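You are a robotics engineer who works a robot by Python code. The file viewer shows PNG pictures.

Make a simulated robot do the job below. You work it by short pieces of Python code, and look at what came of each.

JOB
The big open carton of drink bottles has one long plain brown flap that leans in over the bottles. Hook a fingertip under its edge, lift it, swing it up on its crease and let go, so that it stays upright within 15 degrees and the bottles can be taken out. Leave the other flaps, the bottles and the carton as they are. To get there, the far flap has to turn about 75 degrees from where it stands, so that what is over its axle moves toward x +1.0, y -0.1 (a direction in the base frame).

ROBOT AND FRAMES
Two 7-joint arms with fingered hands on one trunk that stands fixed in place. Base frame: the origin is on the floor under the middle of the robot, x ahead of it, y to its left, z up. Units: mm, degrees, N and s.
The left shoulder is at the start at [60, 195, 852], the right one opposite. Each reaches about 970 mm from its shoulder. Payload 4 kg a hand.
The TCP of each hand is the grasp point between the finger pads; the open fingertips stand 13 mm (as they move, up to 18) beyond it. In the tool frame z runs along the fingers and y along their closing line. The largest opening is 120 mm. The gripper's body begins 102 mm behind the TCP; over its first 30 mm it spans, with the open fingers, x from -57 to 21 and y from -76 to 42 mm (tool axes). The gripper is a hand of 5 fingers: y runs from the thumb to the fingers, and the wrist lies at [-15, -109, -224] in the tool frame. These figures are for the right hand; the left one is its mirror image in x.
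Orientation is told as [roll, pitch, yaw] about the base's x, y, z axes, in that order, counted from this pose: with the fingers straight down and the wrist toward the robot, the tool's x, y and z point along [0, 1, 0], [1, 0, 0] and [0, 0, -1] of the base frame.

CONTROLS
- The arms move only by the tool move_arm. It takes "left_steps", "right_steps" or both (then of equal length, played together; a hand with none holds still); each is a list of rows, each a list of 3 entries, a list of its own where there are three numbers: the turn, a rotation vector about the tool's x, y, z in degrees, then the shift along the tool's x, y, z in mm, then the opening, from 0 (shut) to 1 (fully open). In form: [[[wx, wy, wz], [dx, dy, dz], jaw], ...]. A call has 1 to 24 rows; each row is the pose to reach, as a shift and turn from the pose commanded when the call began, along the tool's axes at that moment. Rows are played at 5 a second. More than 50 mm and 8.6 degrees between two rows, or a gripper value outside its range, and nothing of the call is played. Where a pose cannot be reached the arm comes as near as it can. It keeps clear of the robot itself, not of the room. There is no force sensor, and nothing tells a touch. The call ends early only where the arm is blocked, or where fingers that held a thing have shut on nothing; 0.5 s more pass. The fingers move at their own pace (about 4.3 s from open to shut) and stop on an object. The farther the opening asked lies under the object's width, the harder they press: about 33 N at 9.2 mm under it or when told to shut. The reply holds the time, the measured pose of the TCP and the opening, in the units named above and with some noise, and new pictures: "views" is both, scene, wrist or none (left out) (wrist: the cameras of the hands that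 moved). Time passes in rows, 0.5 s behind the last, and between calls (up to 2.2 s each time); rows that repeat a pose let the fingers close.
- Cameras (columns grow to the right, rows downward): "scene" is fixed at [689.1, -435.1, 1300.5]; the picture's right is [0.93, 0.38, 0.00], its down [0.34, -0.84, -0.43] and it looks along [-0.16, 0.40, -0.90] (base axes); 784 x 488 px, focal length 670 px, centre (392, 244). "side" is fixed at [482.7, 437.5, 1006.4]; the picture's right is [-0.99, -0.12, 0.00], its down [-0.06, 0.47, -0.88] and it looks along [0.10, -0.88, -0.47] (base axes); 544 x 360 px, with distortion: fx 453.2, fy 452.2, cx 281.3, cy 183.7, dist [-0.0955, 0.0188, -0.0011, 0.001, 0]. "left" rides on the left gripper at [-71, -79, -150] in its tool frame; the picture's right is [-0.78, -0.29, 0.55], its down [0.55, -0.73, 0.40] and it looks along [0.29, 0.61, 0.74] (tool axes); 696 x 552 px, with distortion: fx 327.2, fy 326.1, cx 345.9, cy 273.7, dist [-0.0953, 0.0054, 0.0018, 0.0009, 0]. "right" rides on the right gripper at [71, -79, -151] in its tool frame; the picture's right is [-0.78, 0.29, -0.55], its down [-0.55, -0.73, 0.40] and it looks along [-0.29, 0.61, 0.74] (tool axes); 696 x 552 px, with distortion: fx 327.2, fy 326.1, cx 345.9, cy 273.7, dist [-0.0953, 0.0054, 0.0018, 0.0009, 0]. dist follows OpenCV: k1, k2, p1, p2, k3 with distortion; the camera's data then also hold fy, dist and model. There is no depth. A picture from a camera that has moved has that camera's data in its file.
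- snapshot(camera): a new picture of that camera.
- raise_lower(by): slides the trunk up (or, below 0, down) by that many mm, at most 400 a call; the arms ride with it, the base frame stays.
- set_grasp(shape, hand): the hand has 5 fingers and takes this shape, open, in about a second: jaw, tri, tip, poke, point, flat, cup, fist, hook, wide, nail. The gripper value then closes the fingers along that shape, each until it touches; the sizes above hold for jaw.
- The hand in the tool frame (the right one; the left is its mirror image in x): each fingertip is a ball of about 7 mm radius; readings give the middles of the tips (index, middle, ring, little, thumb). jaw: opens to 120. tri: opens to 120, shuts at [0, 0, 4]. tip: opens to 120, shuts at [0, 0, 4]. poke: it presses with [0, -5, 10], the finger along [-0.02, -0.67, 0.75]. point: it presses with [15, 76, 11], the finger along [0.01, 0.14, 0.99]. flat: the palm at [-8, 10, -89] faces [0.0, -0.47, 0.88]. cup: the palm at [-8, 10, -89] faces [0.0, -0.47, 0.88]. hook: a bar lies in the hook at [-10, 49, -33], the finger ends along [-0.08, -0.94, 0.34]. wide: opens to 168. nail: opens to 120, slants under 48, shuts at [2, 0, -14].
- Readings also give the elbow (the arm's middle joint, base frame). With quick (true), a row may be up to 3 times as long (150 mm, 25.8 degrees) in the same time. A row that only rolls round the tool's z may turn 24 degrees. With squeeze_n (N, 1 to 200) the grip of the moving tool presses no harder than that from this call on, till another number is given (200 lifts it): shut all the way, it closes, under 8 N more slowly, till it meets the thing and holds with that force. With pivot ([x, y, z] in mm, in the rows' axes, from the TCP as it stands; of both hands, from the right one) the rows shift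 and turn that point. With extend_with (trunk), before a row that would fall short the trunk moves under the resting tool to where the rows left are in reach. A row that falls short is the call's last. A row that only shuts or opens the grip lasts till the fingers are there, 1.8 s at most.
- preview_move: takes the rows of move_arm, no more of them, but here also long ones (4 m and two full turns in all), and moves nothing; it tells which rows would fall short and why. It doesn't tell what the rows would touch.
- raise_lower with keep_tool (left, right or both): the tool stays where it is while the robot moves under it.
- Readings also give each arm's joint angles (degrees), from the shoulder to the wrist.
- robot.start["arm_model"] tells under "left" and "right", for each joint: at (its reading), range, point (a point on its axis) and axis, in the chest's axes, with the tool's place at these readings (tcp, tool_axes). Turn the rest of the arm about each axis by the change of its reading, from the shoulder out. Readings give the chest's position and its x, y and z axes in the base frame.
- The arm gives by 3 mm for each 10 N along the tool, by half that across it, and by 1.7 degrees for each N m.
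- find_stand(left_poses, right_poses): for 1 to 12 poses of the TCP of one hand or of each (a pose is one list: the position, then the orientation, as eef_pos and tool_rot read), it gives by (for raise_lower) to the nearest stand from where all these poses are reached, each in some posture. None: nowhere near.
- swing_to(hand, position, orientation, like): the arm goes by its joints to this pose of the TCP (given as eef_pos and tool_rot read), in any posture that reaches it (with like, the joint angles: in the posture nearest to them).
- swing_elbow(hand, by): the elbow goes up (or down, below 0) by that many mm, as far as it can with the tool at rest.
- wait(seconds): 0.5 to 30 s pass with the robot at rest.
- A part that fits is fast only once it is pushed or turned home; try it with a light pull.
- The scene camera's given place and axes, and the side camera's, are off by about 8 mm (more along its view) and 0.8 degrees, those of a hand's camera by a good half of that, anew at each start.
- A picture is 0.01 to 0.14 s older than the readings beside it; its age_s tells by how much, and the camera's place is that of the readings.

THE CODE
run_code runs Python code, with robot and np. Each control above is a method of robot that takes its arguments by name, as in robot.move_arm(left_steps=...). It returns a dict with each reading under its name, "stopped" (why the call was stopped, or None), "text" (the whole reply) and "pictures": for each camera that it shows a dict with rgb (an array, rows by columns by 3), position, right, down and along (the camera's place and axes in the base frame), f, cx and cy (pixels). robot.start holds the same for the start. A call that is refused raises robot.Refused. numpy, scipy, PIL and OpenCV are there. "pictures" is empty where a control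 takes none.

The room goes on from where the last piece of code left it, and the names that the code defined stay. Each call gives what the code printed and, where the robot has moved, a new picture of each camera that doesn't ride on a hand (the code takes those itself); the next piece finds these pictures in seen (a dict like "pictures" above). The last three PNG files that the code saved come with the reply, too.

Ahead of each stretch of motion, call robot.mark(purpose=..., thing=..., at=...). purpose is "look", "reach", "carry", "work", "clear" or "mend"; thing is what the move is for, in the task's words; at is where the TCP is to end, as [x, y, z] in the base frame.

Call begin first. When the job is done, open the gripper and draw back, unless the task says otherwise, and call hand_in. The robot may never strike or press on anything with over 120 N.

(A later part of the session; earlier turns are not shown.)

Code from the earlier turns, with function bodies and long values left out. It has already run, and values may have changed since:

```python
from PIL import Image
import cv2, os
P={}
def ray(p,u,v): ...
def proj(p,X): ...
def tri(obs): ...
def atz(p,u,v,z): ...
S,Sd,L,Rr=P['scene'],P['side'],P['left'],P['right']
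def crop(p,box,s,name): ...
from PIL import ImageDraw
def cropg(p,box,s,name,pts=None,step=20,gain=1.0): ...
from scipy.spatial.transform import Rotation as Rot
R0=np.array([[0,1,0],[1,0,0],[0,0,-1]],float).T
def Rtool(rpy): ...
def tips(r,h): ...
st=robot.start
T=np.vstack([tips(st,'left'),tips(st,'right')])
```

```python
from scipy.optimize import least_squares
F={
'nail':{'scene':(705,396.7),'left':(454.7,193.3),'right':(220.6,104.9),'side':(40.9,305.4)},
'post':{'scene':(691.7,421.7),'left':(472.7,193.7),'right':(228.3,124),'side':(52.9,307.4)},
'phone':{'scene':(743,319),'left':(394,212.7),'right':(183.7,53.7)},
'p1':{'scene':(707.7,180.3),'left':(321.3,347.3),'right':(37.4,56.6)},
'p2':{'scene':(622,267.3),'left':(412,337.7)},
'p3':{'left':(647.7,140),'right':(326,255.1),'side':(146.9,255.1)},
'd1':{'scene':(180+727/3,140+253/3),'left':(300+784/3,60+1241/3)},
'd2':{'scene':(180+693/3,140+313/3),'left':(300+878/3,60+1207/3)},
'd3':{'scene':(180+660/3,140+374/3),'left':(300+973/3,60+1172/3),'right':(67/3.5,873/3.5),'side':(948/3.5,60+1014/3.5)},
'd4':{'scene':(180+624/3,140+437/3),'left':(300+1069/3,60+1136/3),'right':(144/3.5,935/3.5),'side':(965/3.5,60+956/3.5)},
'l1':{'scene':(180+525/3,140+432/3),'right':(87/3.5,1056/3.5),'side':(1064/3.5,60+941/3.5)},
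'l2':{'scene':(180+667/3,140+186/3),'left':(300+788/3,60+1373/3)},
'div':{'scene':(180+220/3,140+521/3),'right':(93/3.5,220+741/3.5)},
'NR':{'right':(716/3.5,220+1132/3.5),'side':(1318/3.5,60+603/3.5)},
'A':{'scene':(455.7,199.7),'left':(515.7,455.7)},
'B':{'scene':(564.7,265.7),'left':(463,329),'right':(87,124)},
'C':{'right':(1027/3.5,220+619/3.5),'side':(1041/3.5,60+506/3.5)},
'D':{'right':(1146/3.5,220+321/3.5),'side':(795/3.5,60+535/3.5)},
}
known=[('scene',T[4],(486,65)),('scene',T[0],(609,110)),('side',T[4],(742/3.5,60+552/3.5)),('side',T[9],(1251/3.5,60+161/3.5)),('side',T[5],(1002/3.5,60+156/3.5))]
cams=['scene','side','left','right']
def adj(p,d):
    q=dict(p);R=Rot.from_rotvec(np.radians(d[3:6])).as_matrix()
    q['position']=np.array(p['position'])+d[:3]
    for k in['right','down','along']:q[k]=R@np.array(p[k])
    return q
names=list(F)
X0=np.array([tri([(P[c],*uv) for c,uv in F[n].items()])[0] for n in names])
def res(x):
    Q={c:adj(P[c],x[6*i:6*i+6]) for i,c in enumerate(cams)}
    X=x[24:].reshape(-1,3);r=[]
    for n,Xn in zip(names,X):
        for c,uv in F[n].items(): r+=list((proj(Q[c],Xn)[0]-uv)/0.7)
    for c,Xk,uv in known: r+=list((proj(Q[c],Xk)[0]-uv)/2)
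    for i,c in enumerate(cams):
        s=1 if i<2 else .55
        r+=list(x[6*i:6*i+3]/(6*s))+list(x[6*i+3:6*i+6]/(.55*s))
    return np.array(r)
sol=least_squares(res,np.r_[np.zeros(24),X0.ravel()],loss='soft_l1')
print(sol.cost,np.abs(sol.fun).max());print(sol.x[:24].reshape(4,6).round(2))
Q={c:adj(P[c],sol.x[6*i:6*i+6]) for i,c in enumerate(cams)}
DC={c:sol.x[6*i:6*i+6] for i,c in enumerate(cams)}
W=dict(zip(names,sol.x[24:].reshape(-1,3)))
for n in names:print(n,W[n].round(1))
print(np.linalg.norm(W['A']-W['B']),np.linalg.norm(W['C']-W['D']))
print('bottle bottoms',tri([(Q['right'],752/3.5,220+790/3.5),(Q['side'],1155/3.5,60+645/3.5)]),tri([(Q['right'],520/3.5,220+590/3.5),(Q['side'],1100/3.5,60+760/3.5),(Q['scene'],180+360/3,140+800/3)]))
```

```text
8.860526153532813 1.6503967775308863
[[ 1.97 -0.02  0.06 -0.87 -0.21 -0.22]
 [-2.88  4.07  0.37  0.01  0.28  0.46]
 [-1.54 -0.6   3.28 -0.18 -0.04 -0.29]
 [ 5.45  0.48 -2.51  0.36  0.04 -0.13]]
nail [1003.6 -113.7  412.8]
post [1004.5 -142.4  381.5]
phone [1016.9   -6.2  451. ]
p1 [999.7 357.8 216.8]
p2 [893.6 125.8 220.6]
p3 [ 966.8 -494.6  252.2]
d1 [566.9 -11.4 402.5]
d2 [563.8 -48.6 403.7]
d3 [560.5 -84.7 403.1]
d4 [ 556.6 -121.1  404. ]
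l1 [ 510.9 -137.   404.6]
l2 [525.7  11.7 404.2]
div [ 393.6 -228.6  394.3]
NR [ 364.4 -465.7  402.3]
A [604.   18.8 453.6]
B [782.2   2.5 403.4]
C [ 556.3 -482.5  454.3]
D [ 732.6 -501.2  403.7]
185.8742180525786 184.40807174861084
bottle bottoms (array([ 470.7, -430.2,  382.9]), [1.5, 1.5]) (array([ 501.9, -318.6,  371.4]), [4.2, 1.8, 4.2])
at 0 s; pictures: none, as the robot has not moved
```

```python
ax=(W['B']-W['D']+W['A']-W['C']);ax[2]=0;ax/=np.linalg.norm(ax)
nn=np.array([ax[1],-ax[0],0]);up=np.array([0,0,1.])
Hm=(W['B']+W['D'])/2;yaw0=np.degrees(np.arctan2(nn[1],nn[0]));print(Hm,nn,yaw0)
def fw(u,z,a=0): return Hm+u*nn+z*up+a*ax
def tf(X): d=np.atleast_2d(X)-Hm; return np.c_[d@nn,d@up,d@ax]
cmd=[np.array(st['right_eef_pos']),Rtool([0,0,0])]
def rows(poses,jaw=1):
    p0,Rc=cmd
    return [[np.degrees(Rot.from_matrix(Rc.T@R).as_rotvec()).tolist(),(Rc.T@(p-p0)).tolist(),jaw] for p,R in poses]
tip=np.array([15,75,4.])
ha=np.array([0,.6039,.7971])
def ori(pitch,roll,yaw=0):
    return Rot.from_euler('z',yaw0+yaw,degrees=True).as_matrix()@Rot.from_euler('y',-pitch,degrees=True).as_matrix()@R0@Rot.from_rotvec(np.radians(roll)*ha).as_matrix()
fd=np.array([.01,.14,.99])
for pr in [(28,0,0),(25,-45,0),(22,-70,0),(20,-90,0),(15,-110,0)]:
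    R=ori(*pr);p=fw(-160,26,10)-R@tip
    print(pr,'finger',(R@fd).round(2),'cam',(p+R@[71,-79,-151]).round(),'wrist',(p+R@[-15,-109,-224]).round(),'thumb',(p+R@[15,-5,-21]).round())
    p2=fw(80,140,10)-R@tip
    r=robot.preview_move(right_steps=rows([(p,R),(p2,R)]));print(r['text'])
```

```text
[ 757.41543644 -249.35971846  403.55386946] [ 0.99533843 -0.09644381  0.        ] -5.534425469856522
(28, 0, 0) finger [ 0.59 -0.05 -0.81] cam [ 397. -148.  494.] wrist [ 328. -228.  544.] thumb [ 517. -216.  414.]
every row is in reach
right fingertips at the last pose, as now bent (base frame): [[831.0, -254.0, 539.0], [829.0, -271.0, 539.0], [826.0, -288.0, 544.0], [817.0, -302.0, 560.0], [711.0, -249.0, 479.0]]
(25, -45, 0) finger [ 0.57 -0.39 -0.72] cam [ 382. -184.  477.] wrist [ 346. -227.  580.] thumb [ 520. -251.  431.]
every row is in reach
right fingertips at the last pose, as now bent (base frame): [[834.0, -257.0, 547.0], [839.0, -270.0, 557.0], [842.0, -279.0, 572.0], [838.0, -281.0, 595.0], [721.0, -325.0, 524.0]]
(22, -70, 0) finger [ 0.61 -0.52 -0.6 ] cam [ 381. -211.  487.] wrist [ 360. -220.  601.] thumb [ 528. -263.  450.]
every row is in reach
right fingertips at the last pose, as now bent (base frame): [[837.0, -256.0, 551.0], [845.0, -262.0, 564.0], [850.0, -265.0, 581.0], [848.0, -259.0, 604.0], [741.0, -348.0, 568.0]]
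(20, -90, 0) finger [ 0.68 -0.55 -0.48] cam [ 385. -233.  500.] wrist [ 370. -211.  614.] thumb [ 537. -267.  467.]
every row is in reach
right fingertips at the last pose, as now bent (base frame): [[839.0, -253.0, 553.0], [848.0, -254.0, 568.0], [855.0, -251.0, 584.0], [853.0, -239.0, 604.0], [763.0, -351.0, 603.0]]
(15, -110, 0) finger [ 0.74 -0.53 -0.41] cam [ 398. -251.  529.] wrist [ 388. -202.  634.] thumb [ 551. -265.  485.]
every row is in reach
right fingertips at the last pose, as now bent (base frame): [[841.0, -250.0, 554.0], [852.0, -245.0, 567.0], [859.0, -236.0, 581.0], [856.0, -220.0, 597.0], [792.0, -342.0, 638.0]]
at 0 s; pictures: scene, side
```

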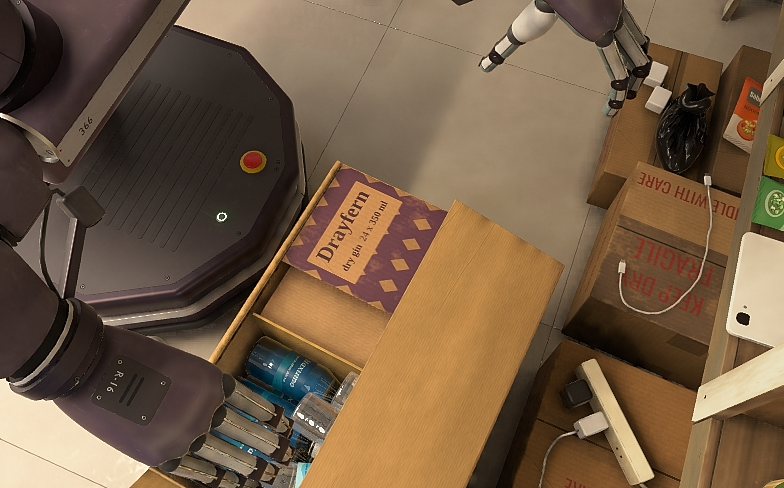

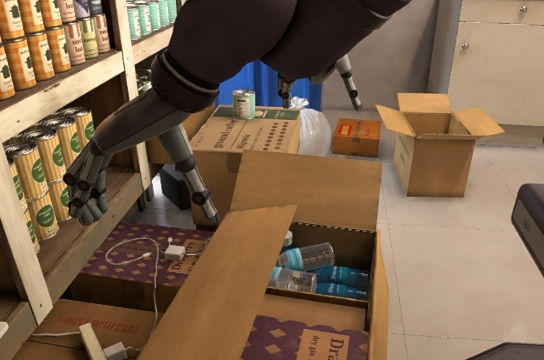

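```python
Rw=ori(24,-90,32)
print((Rw@fd).round(2), (fw(-160,26,10)-Rw@tip).round())
robot.mark(purpose='reach',thing='long plain brown flap',at=(fw(-160,26,10)-Rw@tip).round().tolist())
r=robot.set_grasp(shape='point',hand='right');print(r['text'])
pr_=robot.snapshot(camera='right')['pictures']['right']
cropg(pr_,(0,0,696,552),1.6,'a.png',tips(r,'right'),step=50,gain=1.3)
ft=np.array(r['right_fingertips'])
print(((ft-ft[0])@Rw.T).round())
```

```text
[ 0.9  -0.1  -0.43] [ 593. -291.  466.]
time_s: 1.6
left_eef_pos: [675.9, 30.8, 738.4]
left_tool_rot: [0.2, 0.1, 0.0]
left_finger_gap: 119.4
left_shape: jaw
left_fingertips: [[-5.3, 66.7, 5.7], [10.8, 66.6, 5.1], [28.3, 68.5, -0.4], [42.8, 69.2, -18.2], [-0.1, -67.0, 2.0]]
left_joint angles: [-39.3, 38.5, -21.9, 104.0, -57.7, 20.2, 70.2]
left_elbow: [257.5, 146.7, 1140.9]
right_eef_pos: [504.4, -395.4, 736.1]
right_tool_rot: [0.1, 0.1, 0.0]
right_finger_gap: 114.4
right_shape: point
right_fingertips: [[15.5, 76.3, 3.6], [-10.6, -11.6, -62.4], [-23.1, -13.8, -71.7], [-36.3, -13.0, -73.6], [21.0, 50.0, -32.1]]
right_joint angles: [11.5, 2.8, -5.8, 126.9, -26.3, 10.2, 0.3]
right_elbow: [112.9, -329.1, 1172.4]
trunk travel left (down, up): [-274.0, 316.0]
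chest position: [2.0, -0.9, 850.9]
chest axes: [[1.0, 0.0, -0.0017], [0.0, 1.0, 0.0009], [0.0017, -0.0009, 1.0]]
[[  0.   0.   0.]
 [-58. -63.  74.]
 [-61. -60.  89.]
 [-57. -56. 101.]
 [-37. -18.  17.]]
at 2 s; pictures: scene, side, a.png
```

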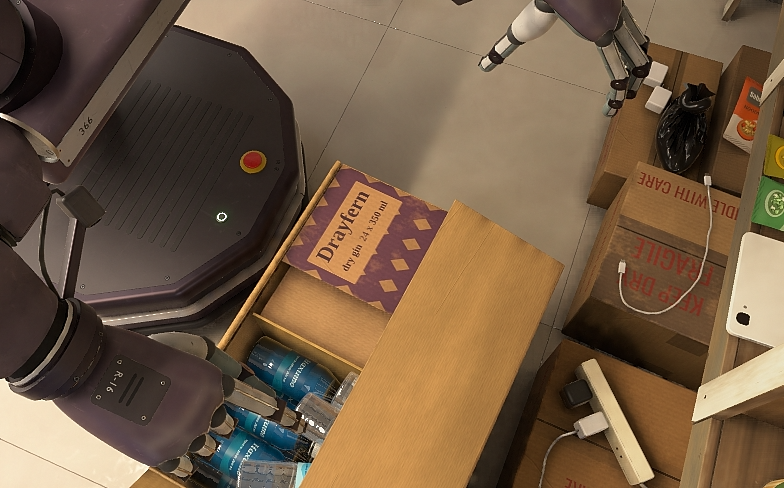

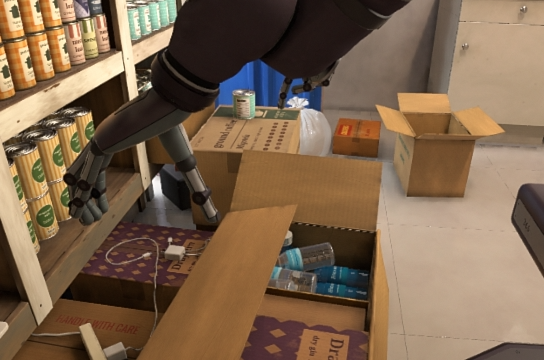

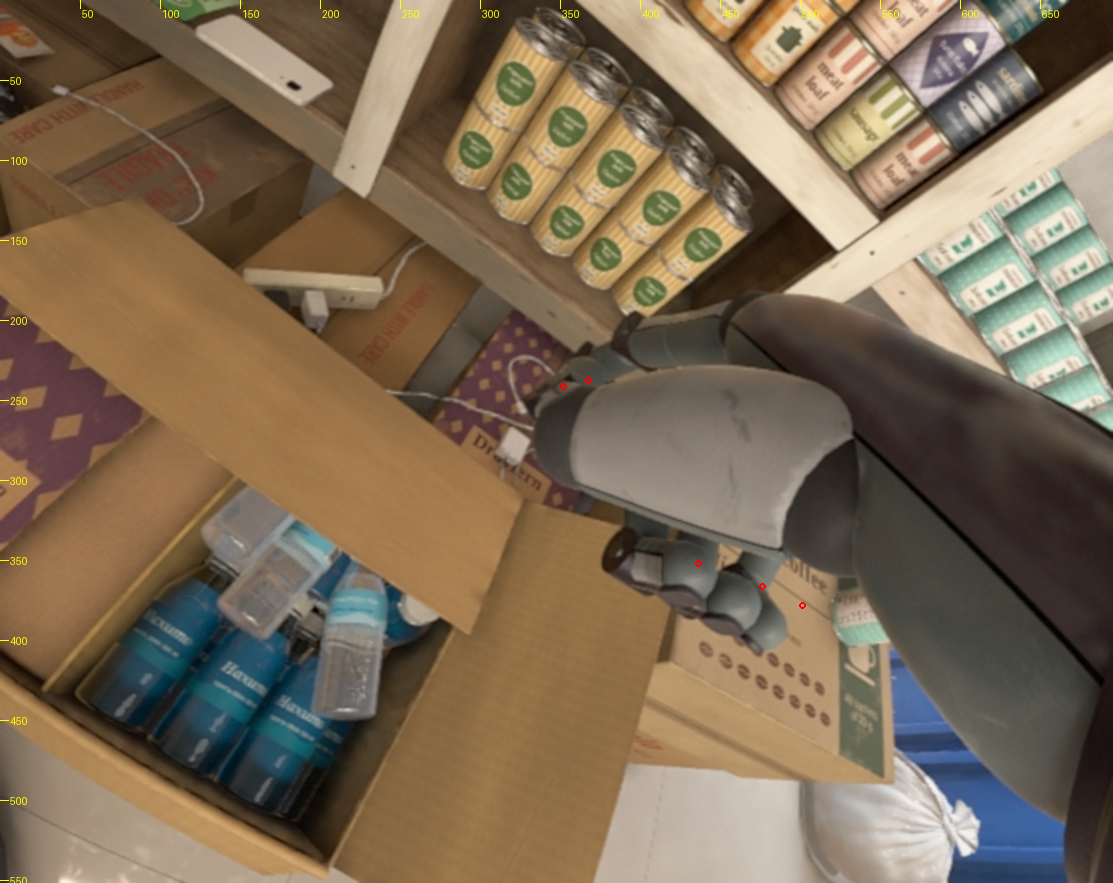

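```python
r=robot.snapshot(camera='right');print(r['text'])
from scipy.spatial.transform import Slerp
tip=np.array([15.5,76.3,3.6])
Rw=ori(23,-88,36)
print('finger',(Rw@fd).round(2))
def pose_tip(X,R): return (X-R@tip,R)
Xpre=fw(-208,44,22)
ppre,_=pose_tip(Xpre,Rw)
ang=np.degrees(Rot.from_matrix(cmd[1].T@Rw).magnitude());print(ang,ppre,Rot.from_matrix(Rw@R0.T).as_euler('xyz',degrees=True))
N=18
v=np.r_[.35,.7,np.ones(N-5),.8,.5,.25];s=np.cumsum(v)/v.sum()
sl=Slerp([0,1],Rot.from_matrix([cmd[1],Rw]))
X0_=cmd[0]+cmd[1]@tip
Cc=Xpre+np.array([-35,-15,70])
path=[pose_tip((1-t)**2*X0_+2*t*(1-t)*Cc+t*t*Xpre,sl(t).as_matrix()) for t in s]
for p,R in path: print((p+R@tip).round(),'cam',(p+R@[71,-79,-151]).round(),'wrist',(p+R@[-15,-109,-224]).round())
print(robot.preview_move(right_steps=rows(path+[pose_tip(fw(-158,24,22),Rw),pose_tip(fw(-110,110,22),Rw),pose_tip(fw(0,160,22),Rw),pose_tip(fw(110,120,22),Rw)]))['text'])
print('right flap top',atz(Q['side'],381.5,162,570),atz(Q['side'],243.5,150,570))
```

```text
taken
finger [ 0.89 -0.04 -0.46]
111.95340579228412 [ 551.67464152 -276.51318582  483.57950098] [-64.41582357  16.05097595  86.45193068]
Traceback (most recent call last):
  File "code8", line 16, in <module>
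    path=[pose_tip((1-t)**2*X0_+2*t*(1-t)*Cc+t*t*Xpre,sl(t).as_matrix()) for t in s]
                                                      ~~^^^
ValueError: Interpolation times must be within the range [0, 1], both inclusive.
at 2 s; pictures: none, as the robot has not moved
```

```python
s=np.clip(s,0,1)
path=[pose_tip((1-t)**2*X0_+2*t*(1-t)*Cc+t*t*Xpre,sl(t).as_matrix()) for t in s]
for p,R in path: print((p+R@tip).round(),'cam',(p+R@[71,-79,-151]).round(),'wrist',(p+R@[-15,-109,-224]).round())
print(robot.preview_move(right_steps=rows(path+[pose_tip(fw(-158,24,22),Rw),pose_tip(fw(-110,110,22),Rw),pose_tip(fw(0,160,22),Rw),pose_tip(fw(110,120,22),Rw)]))['text'])
print(fw(110,120,22))
print('right flap top',atz(Q['side'],381.5,162,570),atz(Q['side'],243.5,150,570))
```

```text
[ 578. -373.  723.] cam [ 419. -319.  874.] wrist [ 391. -404.  949.]
[ 573. -359.  704.] cam [ 406. -309.  848.] wrist [ 381. -392.  926.]
[ 566. -341.  679.] cam [ 389. -297.  812.] wrist [ 368. -377.  894.]
[ 560. -324.  654.] cam [ 374. -288.  777.] wrist [ 357. -364.  864.]
[ 555. -308.  631.] cam [ 360. -282.  743.] wrist [ 347. -352.  835.]
[ 550. -293.  609.] cam [ 350. -278.  712.] wrist [ 339. -343.  808.]
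[ 547. -279.  588.] cam [ 341. -277.  682.] wrist [ 332. -336.  782.]
[ 544. -267.  568.] cam [ 335. -278.  653.] wrist [ 327. -331.  757.]
[ 542. -255.  549.] cam [ 331. -281.  627.] wrist [ 323. -327.  734.]
[ 540. -245.  532.] cam [ 330. -285.  604.] wrist [ 322. -324.  713.]
[ 540. -236.  516.] cam [ 331. -291.  582.] wrist [ 322. -323.  694.]
[ 540. -228.  501.] cam [ 335. -299.  563.] wrist [ 323. -324.  676.]
[ 542. -222.  487.] cam [ 341. -307.  546.] wrist [ 327. -325.  660.]
[ 544. -216.  474.] cam [ 349. -316.  532.] wrist [ 332. -328.  647.]
[ 547. -212.  463.] cam [ 360. -326.  520.] wrist [ 339. -332.  635.]
[ 549. -209.  455.] cam [ 370. -334.  512.] wrist [ 345. -335.  626.]
[ 551. -208.  450.] cam [ 377. -339.  508.] wrist [ 349. -337.  622.]
[ 553. -207.  448.] cam [ 380. -342.  507.] wrist [ 352. -339.  620.]
every row is in reach
right fingertips at the last pose, as now bent (base frame): [[870.0, -237.0, 524.0], [816.0, -305.0, 598.0], [813.0, -301.0, 613.0], [817.0, -297.0, 626.0], [835.0, -257.0, 541.0]]
[ 869.0244276  -238.07109173  523.55386946]
right flap top [ 368.89380923 -500.3895599   570.        ] [ 689.95428636 -523.12552166  570.        ]
at 2 s; pictures: scene, side
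```

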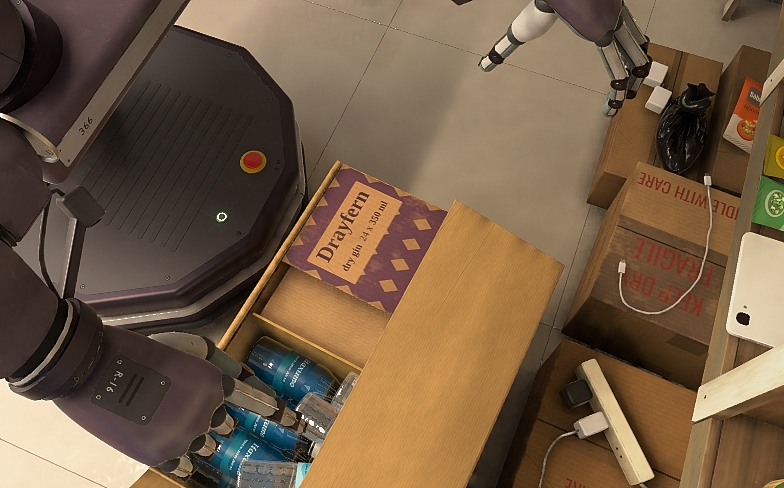

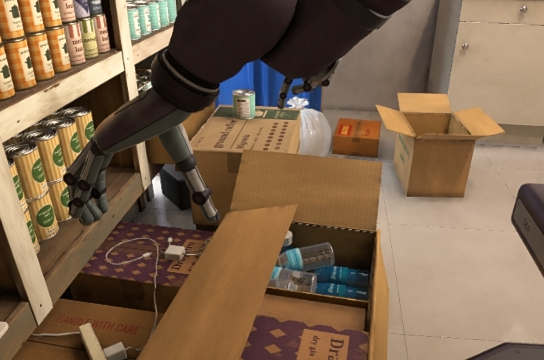

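```python
def go(poses,views='wrist'):
    r=robot.move_arm(right_steps=rows(poses),views=views)
    print(r['stopped']);print('\n'.join(l for l in r['text'].split('\n') if not l.startswith('left_f') and not l.startswith('left_s')))
    if r['stopped'] is None: cmd[0],cmd[1]=poses[-1]
    print('tips in flap frame',tf(tips(r,'right')).round(1))
    return r
robot.mark(purpose='reach',thing='edge of the long plain brown flap',at=ppre.round().tolist())
r=go(path)
def flap_pts(phi,w=185):
    ph=np.radians(phi)
    return np.array([fw(-w*np.cos(ph),w*np.sin(ph),a) for a in np.linspace(-252,252,13)]+[fw(-q*np.cos(ph),q*np.sin(ph),a) for a in(-252,252) for q in (0,60,120)])
cropg(r['pictures']['right'],(0,0,696,552),1.8,'a.png',np.vstack([tips(r,'right'),flap_pts(15.8)]),step=50,gain=1.4)
```

```text
None
time_s: 6.9
left_eef_pos: [676.0, 31.3, 738.4]
left_tool_rot: [0.2, 0.1, 0.0]
left_joint angles: [-39.4, 38.5, -22.0, 104.1, -57.8, 20.1, 70.3]
left_elbow: [258.2, 146.4, 1144.0]
right_eef_pos: [552.0, -275.4, 483.2]
right_tool_rot: [-64.2, 16.0, 86.5]
right_finger_gap: 114.4
right_shape: point
right_fingertips: [[15.0, 74.6, 3.4], [-10.0, -11.1, -67.8], [-22.7, -12.3, -75.0], [-36.0, -12.5, -80.0], [19.2, 46.1, -30.0]]
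right_joint angles: [-19.1, 80.7, -47.2, 130.7, -31.9, -93.0, -75.3]
right_elbow: [399.3, -121.0, 910.2]
right joints allow a turn about the tool's z of: [360.0, -110.0]
trunk travel left (down, up): [-274.0, 316.0]
chest position: [2.4, -0.4, 851.3]
chest axes: [[1.0, 0.0, -0.0022], [0.0, 1.0, 0.0004], [0.0022, -0.0004, 1.0]]
tips in flap frame [[-207.8   44.7   21.7]
 [-258.6  119.7  -47.8]
 [-259.7  134.1  -45. ]
 [-258.5  147.7  -41.2]
 [-238.8   62.9   -3.9]]
at 7 s; pictures: scene, side, a.png
```

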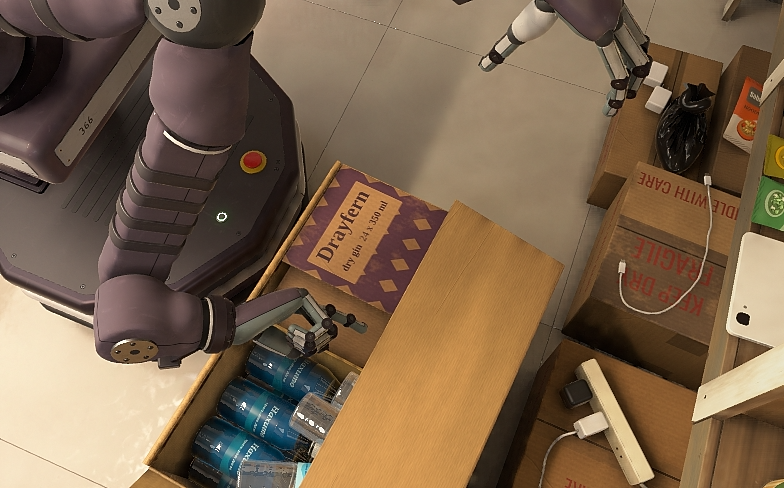

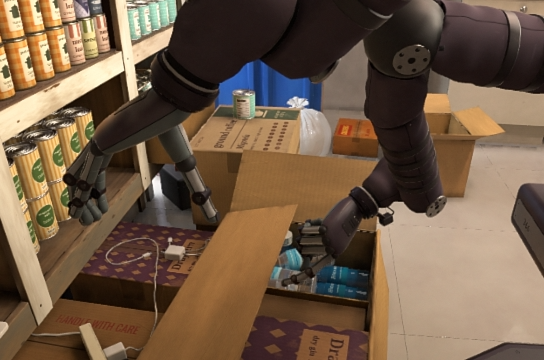

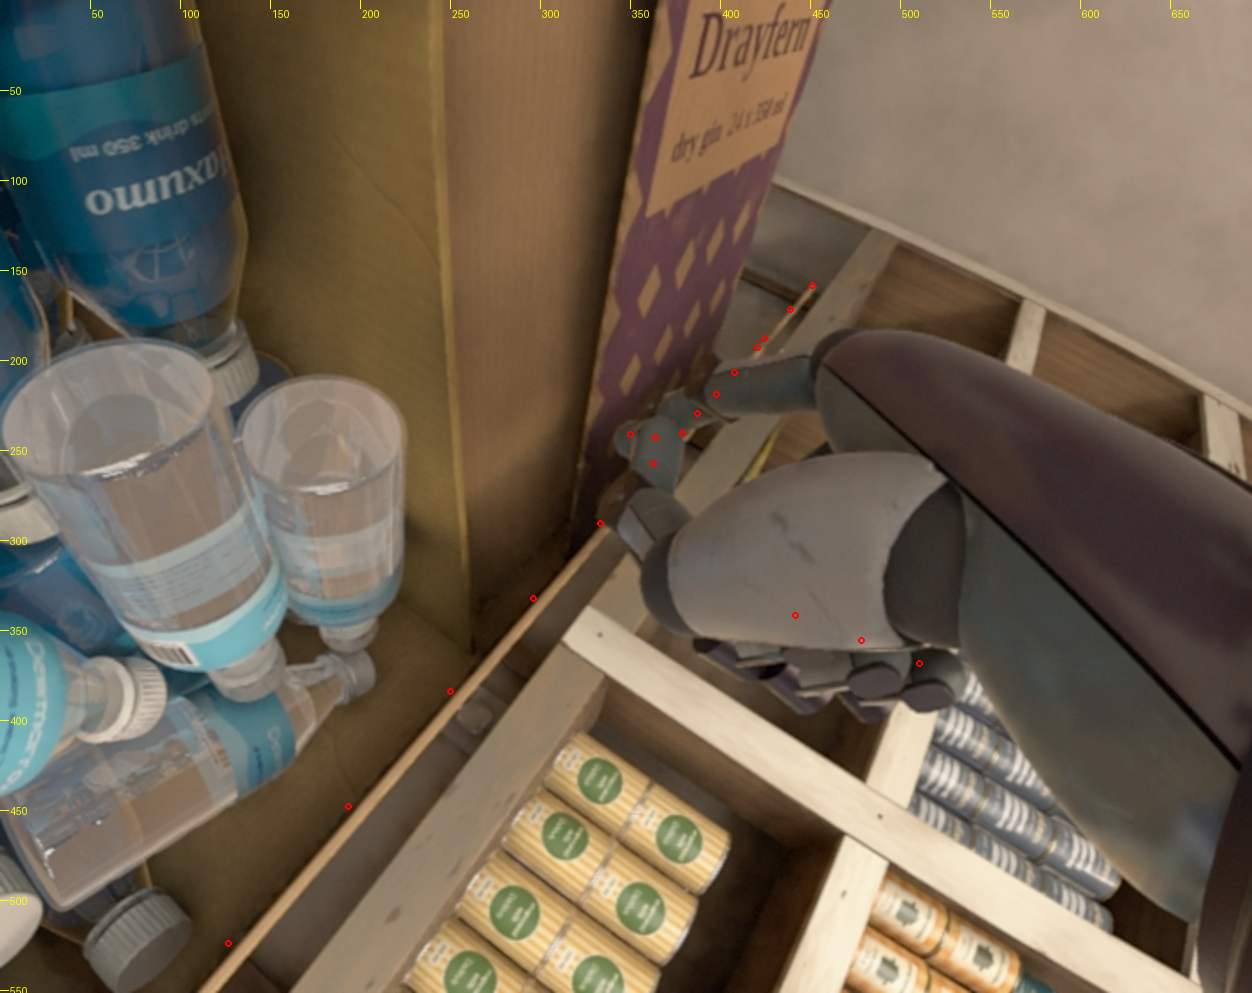

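```python
tip=np.array([15.0,74.6,3.4])
path=[pose_tip(fw(u,z,22),Rw) for u,z in [(-200,37),(-186,29),(-170,25),(-158,24)]]
robot.mark(purpose='reach',thing='edge of the long plain brown flap',at=path[-1][0].round().tolist())
r=go(path,'both')
def show(r,phi):
    pts=np.vstack([tips(r,'right')[:1],flap_pts(phi)])
    cropg(r['pictures']['right'],(0,0,696,552),1.6,'a.png',pts,step=50,gain=1.4)
    cropg(adj(r['pictures']['side'],DC['side']),(100,120,420,360),4,'b.png',pts,gain=1.3)
    cropg(adj(r['pictures']['scene'],DC['scene']),(200,100,720,488),2.4,'c.png',pts,gain=1.2)
show(r,15.8)
```

```text
None
time_s: 8.2
left_eef_pos: [676.0, 31.2, 738.3]
left_tool_rot: [0.2, 0.1, 0.0]
left_joint angles: [-39.5, 38.5, -22.1, 104.1, -57.8, 20.0, 70.4]
left_elbow: [258.2, 146.4, 1144.0]
right_eef_pos: [601.0, -277.2, 461.6]
right_tool_rot: [-64.2, 15.9, 86.5]
right_finger_gap: 114.4
right_shape: point
right_fingertips: [[15.0, 74.6, 3.4], [-10.0, -11.1, -67.8], [-22.7, -12.3, -75.0], [-36.0, -12.5, -80.0], [19.2, 46.1, -30.0]]
right_joint angles: [-16.9, 82.1, -46.4, 120.7, -32.1, -86.4, -72.0]
right_elbow: [405.5, -130.1, 898.0]
right joints allow a turn about the tool's z of: [360.0, -120.0]
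trunk travel left (down, up): [-274.0, 316.0]
chest position: [2.5, -0.4, 851.3]
chest axes: [[1.0, 0.0, -0.0023], [0.0, 1.0, 0.0004], [0.0023, -0.0004, 1.0]]
tips in flap frame [[-158.9   23.2   24.7]
 [-209.7   98.1  -44.9]
 [-210.7  112.5  -42.1]
 [-209.6  126.1  -38.4]
 [-189.9   41.3   -0.9]]
Traceback (most recent call last):
  File "code11", line 11, in <module>
    show(r,15.8)
    ~~~~^^^^^^^^
  File "code11", line 9, in show
    cropg(adj(r['pictures']['side'],DC['side']),(100,120,420,360),4,'b.png',pts,gain=1.3)
              ~~~~~~~~~~~~~^^^^^^^^
KeyError: 'side'
at 8 s; pictures: scene, side, a.png
```

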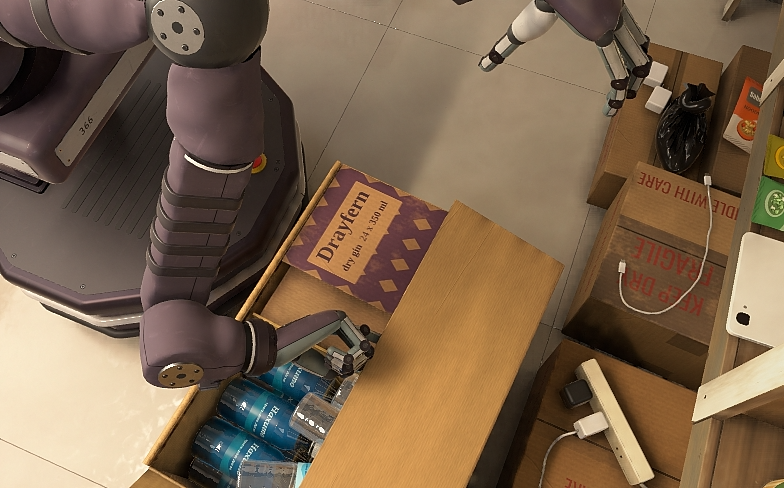

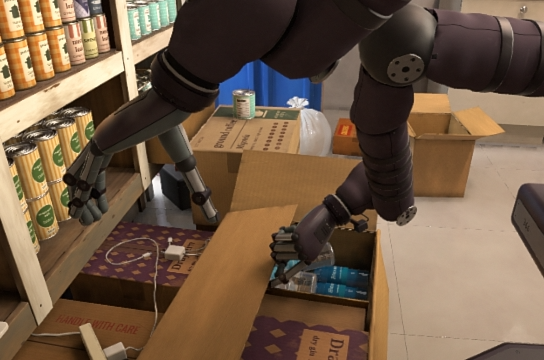

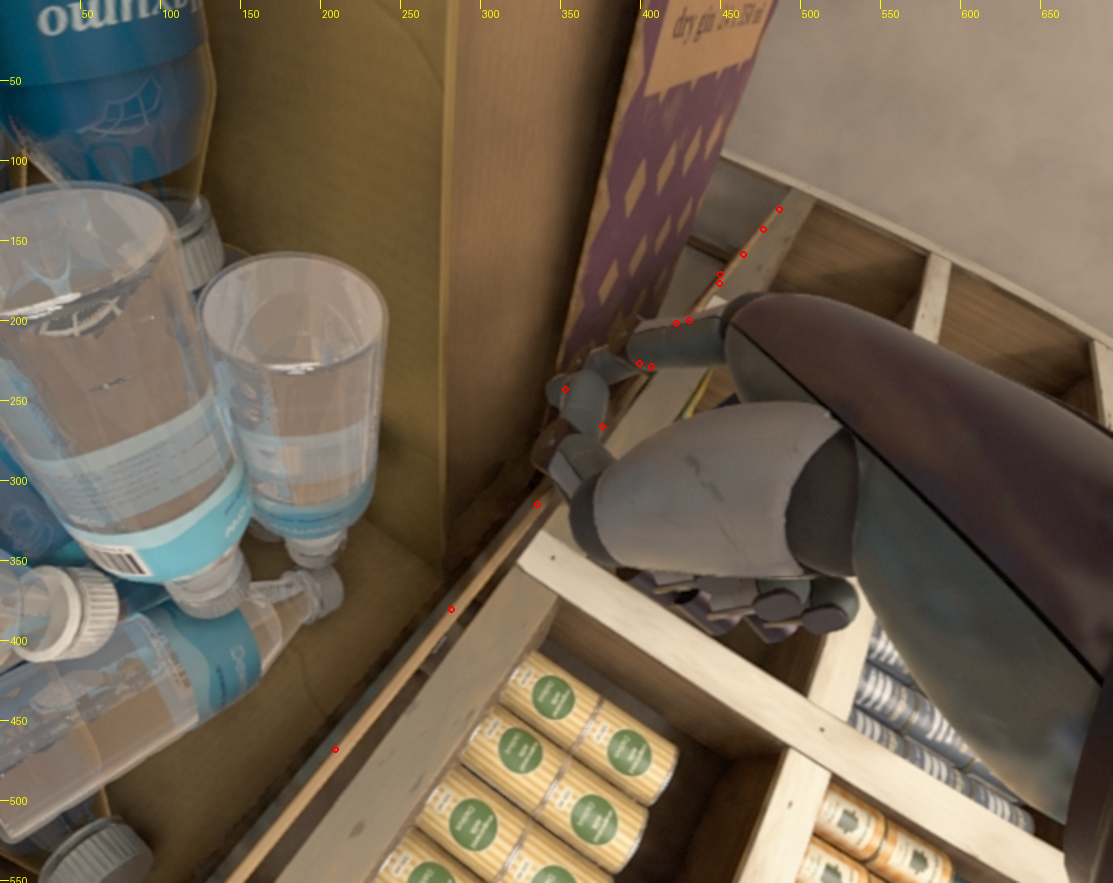

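```python
def show(r,phi):
    global PC
    PC={c:robot.snapshot(camera=c)['pictures'][c] for c in cams}
    for c in ['scene','side','left']: PC[c]=adj(PC[c],DC[c])
    pts=np.vstack([tips(r,'right')[:1],flap_pts(phi)])
    cropg(PC['left'],(300,60,696,552),2,'a.png',pts,step=20,gain=1.2)
    cropg(PC['side'],(60,100,400,360),4,'b.png',pts,gain=1.3)
    cropg(PC['scene'],(260,100,780,488),2.5,'c.png',pts,gain=1.2)
def arc(a,rad=160): return pose_tip(fw(-rad*np.cos(np.radians(a)),rad*np.sin(np.radians(a)),22),Rw)
angs=[11,15]+list(np.arange(21,94,6))+[97,99]
path=[arc(a) for a in angs]
pv=robot.preview_move(right_steps=rows(path))['text'];print(pv)
if pv.startswith('every row'):
    robot.mark(purpose='work',thing='long plain brown flap',at=path[-1][0].round().tolist())
    r=go(path)
    show(r,102)
```

```text
every row is in reach
right fingertips at the last pose, as now bent (base frame): [[785.0, -229.0, 561.0], [727.0, -293.0, 636.0], [727.0, -291.0, 651.0], [728.0, -286.0, 664.0], [752.0, -251.0, 580.0]]
None
time_s: 12.3
left_eef_pos: [676.0, 31.2, 738.4]
left_tool_rot: [0.2, 0.1, 0.0]
left_joint angles: [-39.5, 38.4, -22.0, 104.1, -57.8, 20.1, 70.3]
left_elbow: [258.2, 146.4, 1144.0]
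right_eef_pos: [783.5, -296.4, 596.1]
right_tool_rot: [-64.2, 16.0, 86.5]
right_finger_gap: 0.0
right_shape: point
right_fingertips: [[14.9, 75.4, 4.9], [-10.0, -11.1, -67.8], [-22.7, -12.3, -75.0], [-36.0, -12.5, -80.0], [19.2, 46.1, -30.0]]
right_joint angles: [-19.7, 72.1, -56.8, 97.8, -47.8, -66.7, -45.8]
right_elbow: [393.1, -144.7, 964.2]
right joints allow a turn about the tool's z of: [360.0, -160.0]
trunk travel left (down, up): [-274.0, 316.0]
chest position: [2.8, -0.4, 850.9]
chest axes: [[1.0, 0.0, -0.0026], [0.0, 1.0, 0.0005], [0.0026, -0.0005, 1.0]]
tips in flap frame [[ 26.  156.8  23.8]
 [-26.2 232.6 -46.4]
 [-27.2 247.  -43.5]
 [-26.1 260.6 -39.8]
 [ -6.4 175.8  -2.4]]
at 12 s; pictures: scene, side, a.png, b.png, c.png
```

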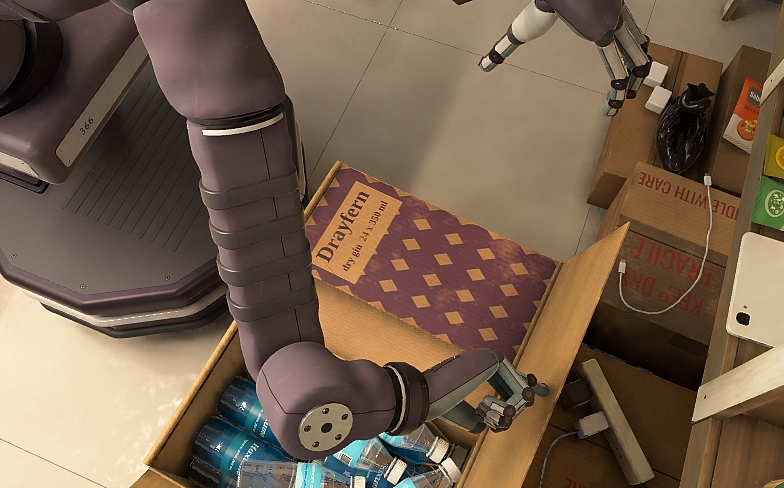

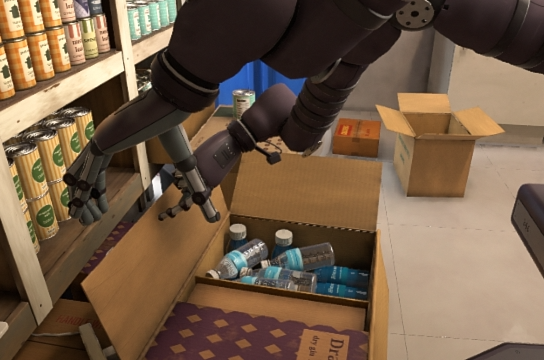

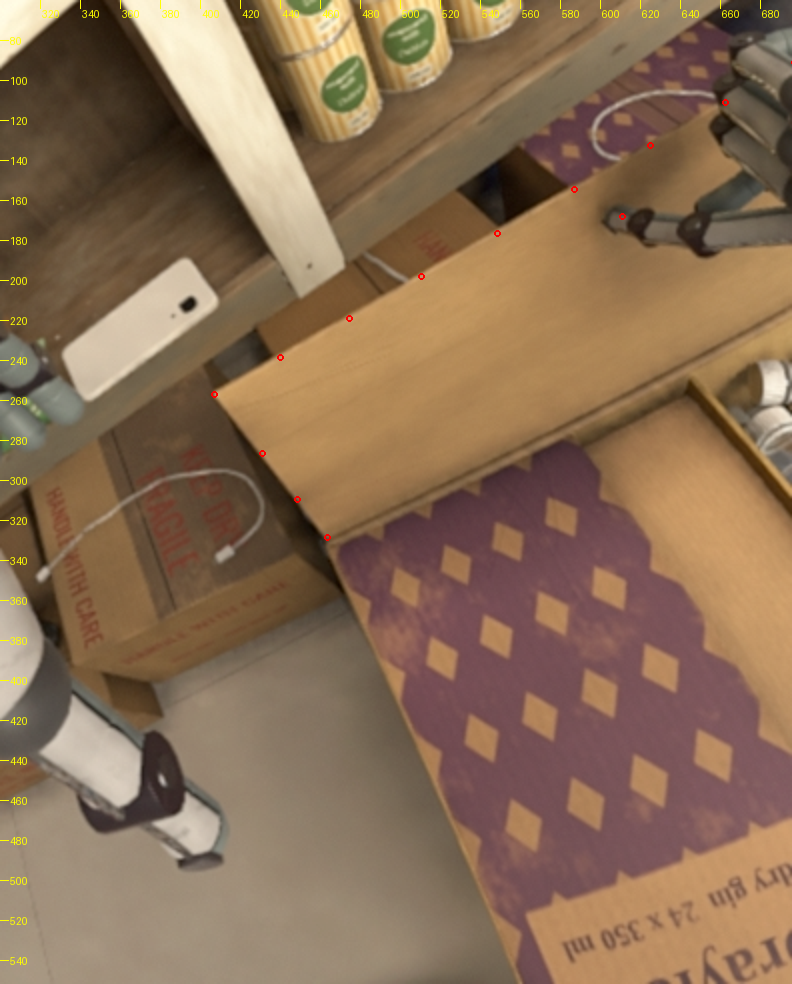

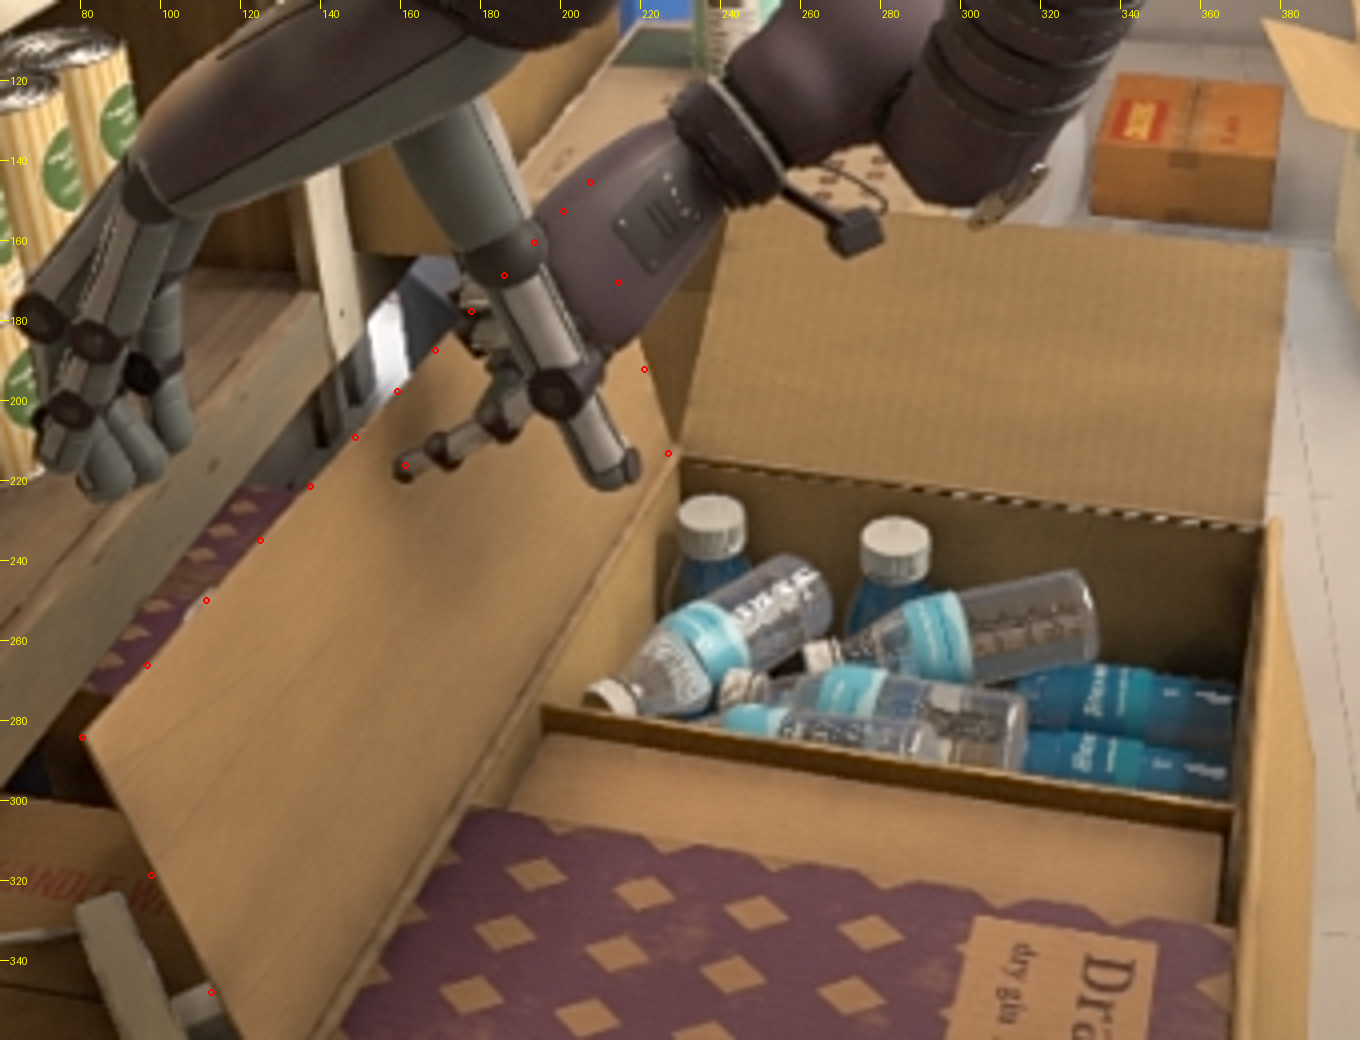

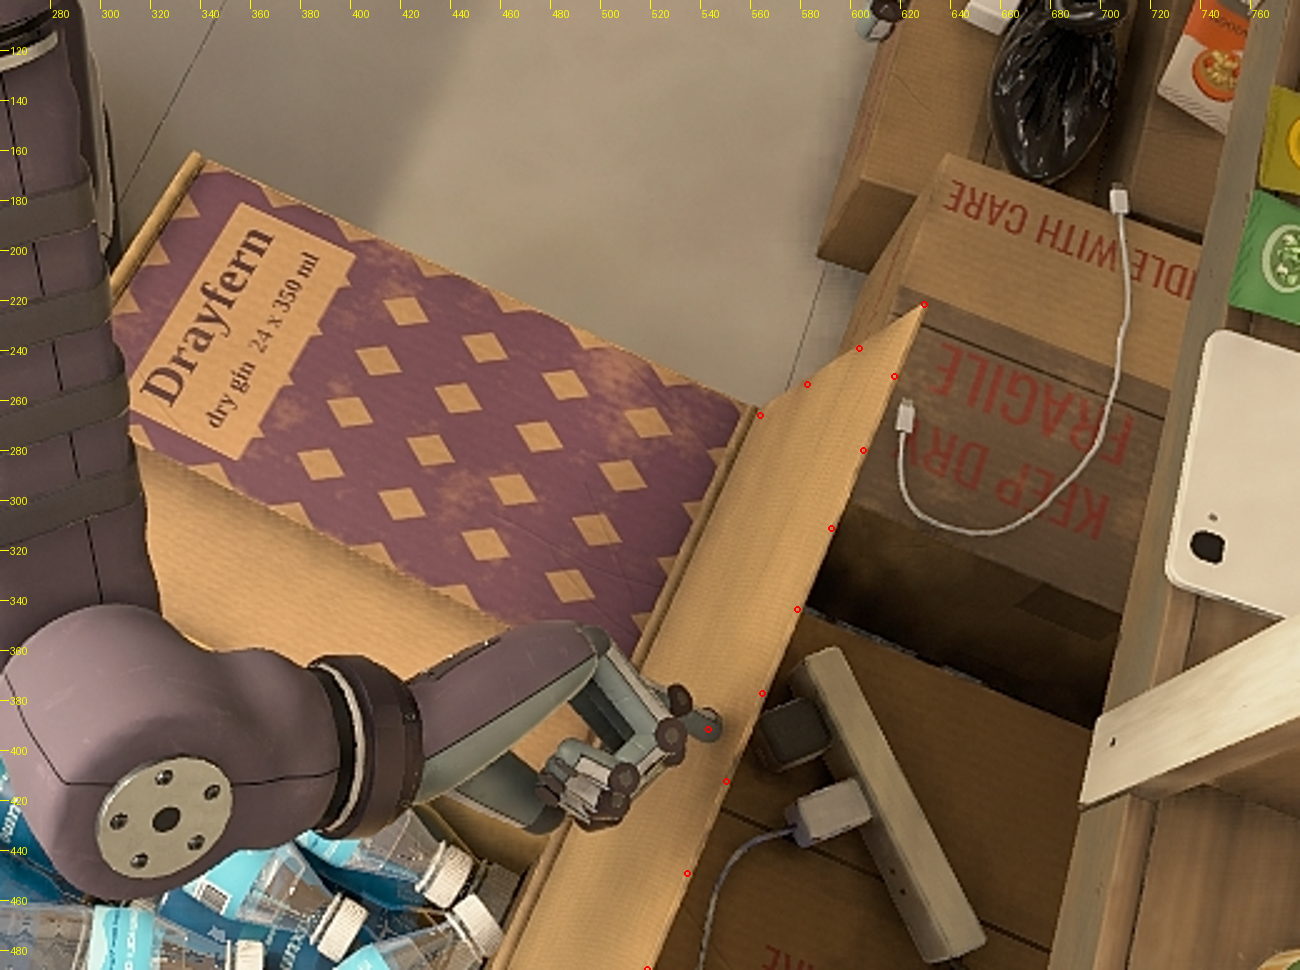

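```python
path=[pose_tip(fw(u,z,22),Rw) for u,z in [(19,159),(9,160),(-4,160),(-19,159),(-36,157),(-52,155),(-62,154)]]
robot.mark(purpose='clear',thing='long plain brown flap',at=path[-1][0].round().tolist())
r=go(path)
show(r,90)
```

```text
None
time_s: 14.2
left_eef_pos: [676.0, 31.2, 738.4]
left_tool_rot: [0.2, 0.1, 0.0]
left_joint angles: [-39.4, 38.3, -21.8, 104.0, -57.7, 20.3, 70.1]
left_elbow: [260.9, 146.8, 1140.2]
right_eef_pos: [696.9, -288.6, 594.3]
right_tool_rot: [-64.2, 16.0, 86.4]
right_finger_gap: 0.0
right_shape: point
right_fingertips: [[14.9, 75.4, 4.9], [-10.0, -11.1, -67.8], [-22.7, -12.3, -75.0], [-36.0, -12.5, -80.0], [19.2, 46.1, -30.0]]
right_joint angles: [-25.7, 69.1, -58.2, 116.2, -43.9, -74.8, -55.3]
right_elbow: [378.0, -122.5, 991.8]
right joints allow a turn about the tool's z of: [360.0, -150.0]
trunk travel left (down, up): [-274.0, 316.0]
chest position: [2.1, -0.8, 851.3]
chest axes: [[1.0, 0.0, -0.0024], [0.0, 1.0, 0.0004], [0.0024, -0.0004, 1.0]]
tips in flap frame [[ -60.8  155.    23.2]
 [-113.1  230.8  -46.9]
 [-114.2  245.2  -44. ]
 [-113.   258.8  -40.3]
 [ -93.3  174.    -3. ]]
at 14 s; pictures: scene, side, a.png, b.png, c.png
```

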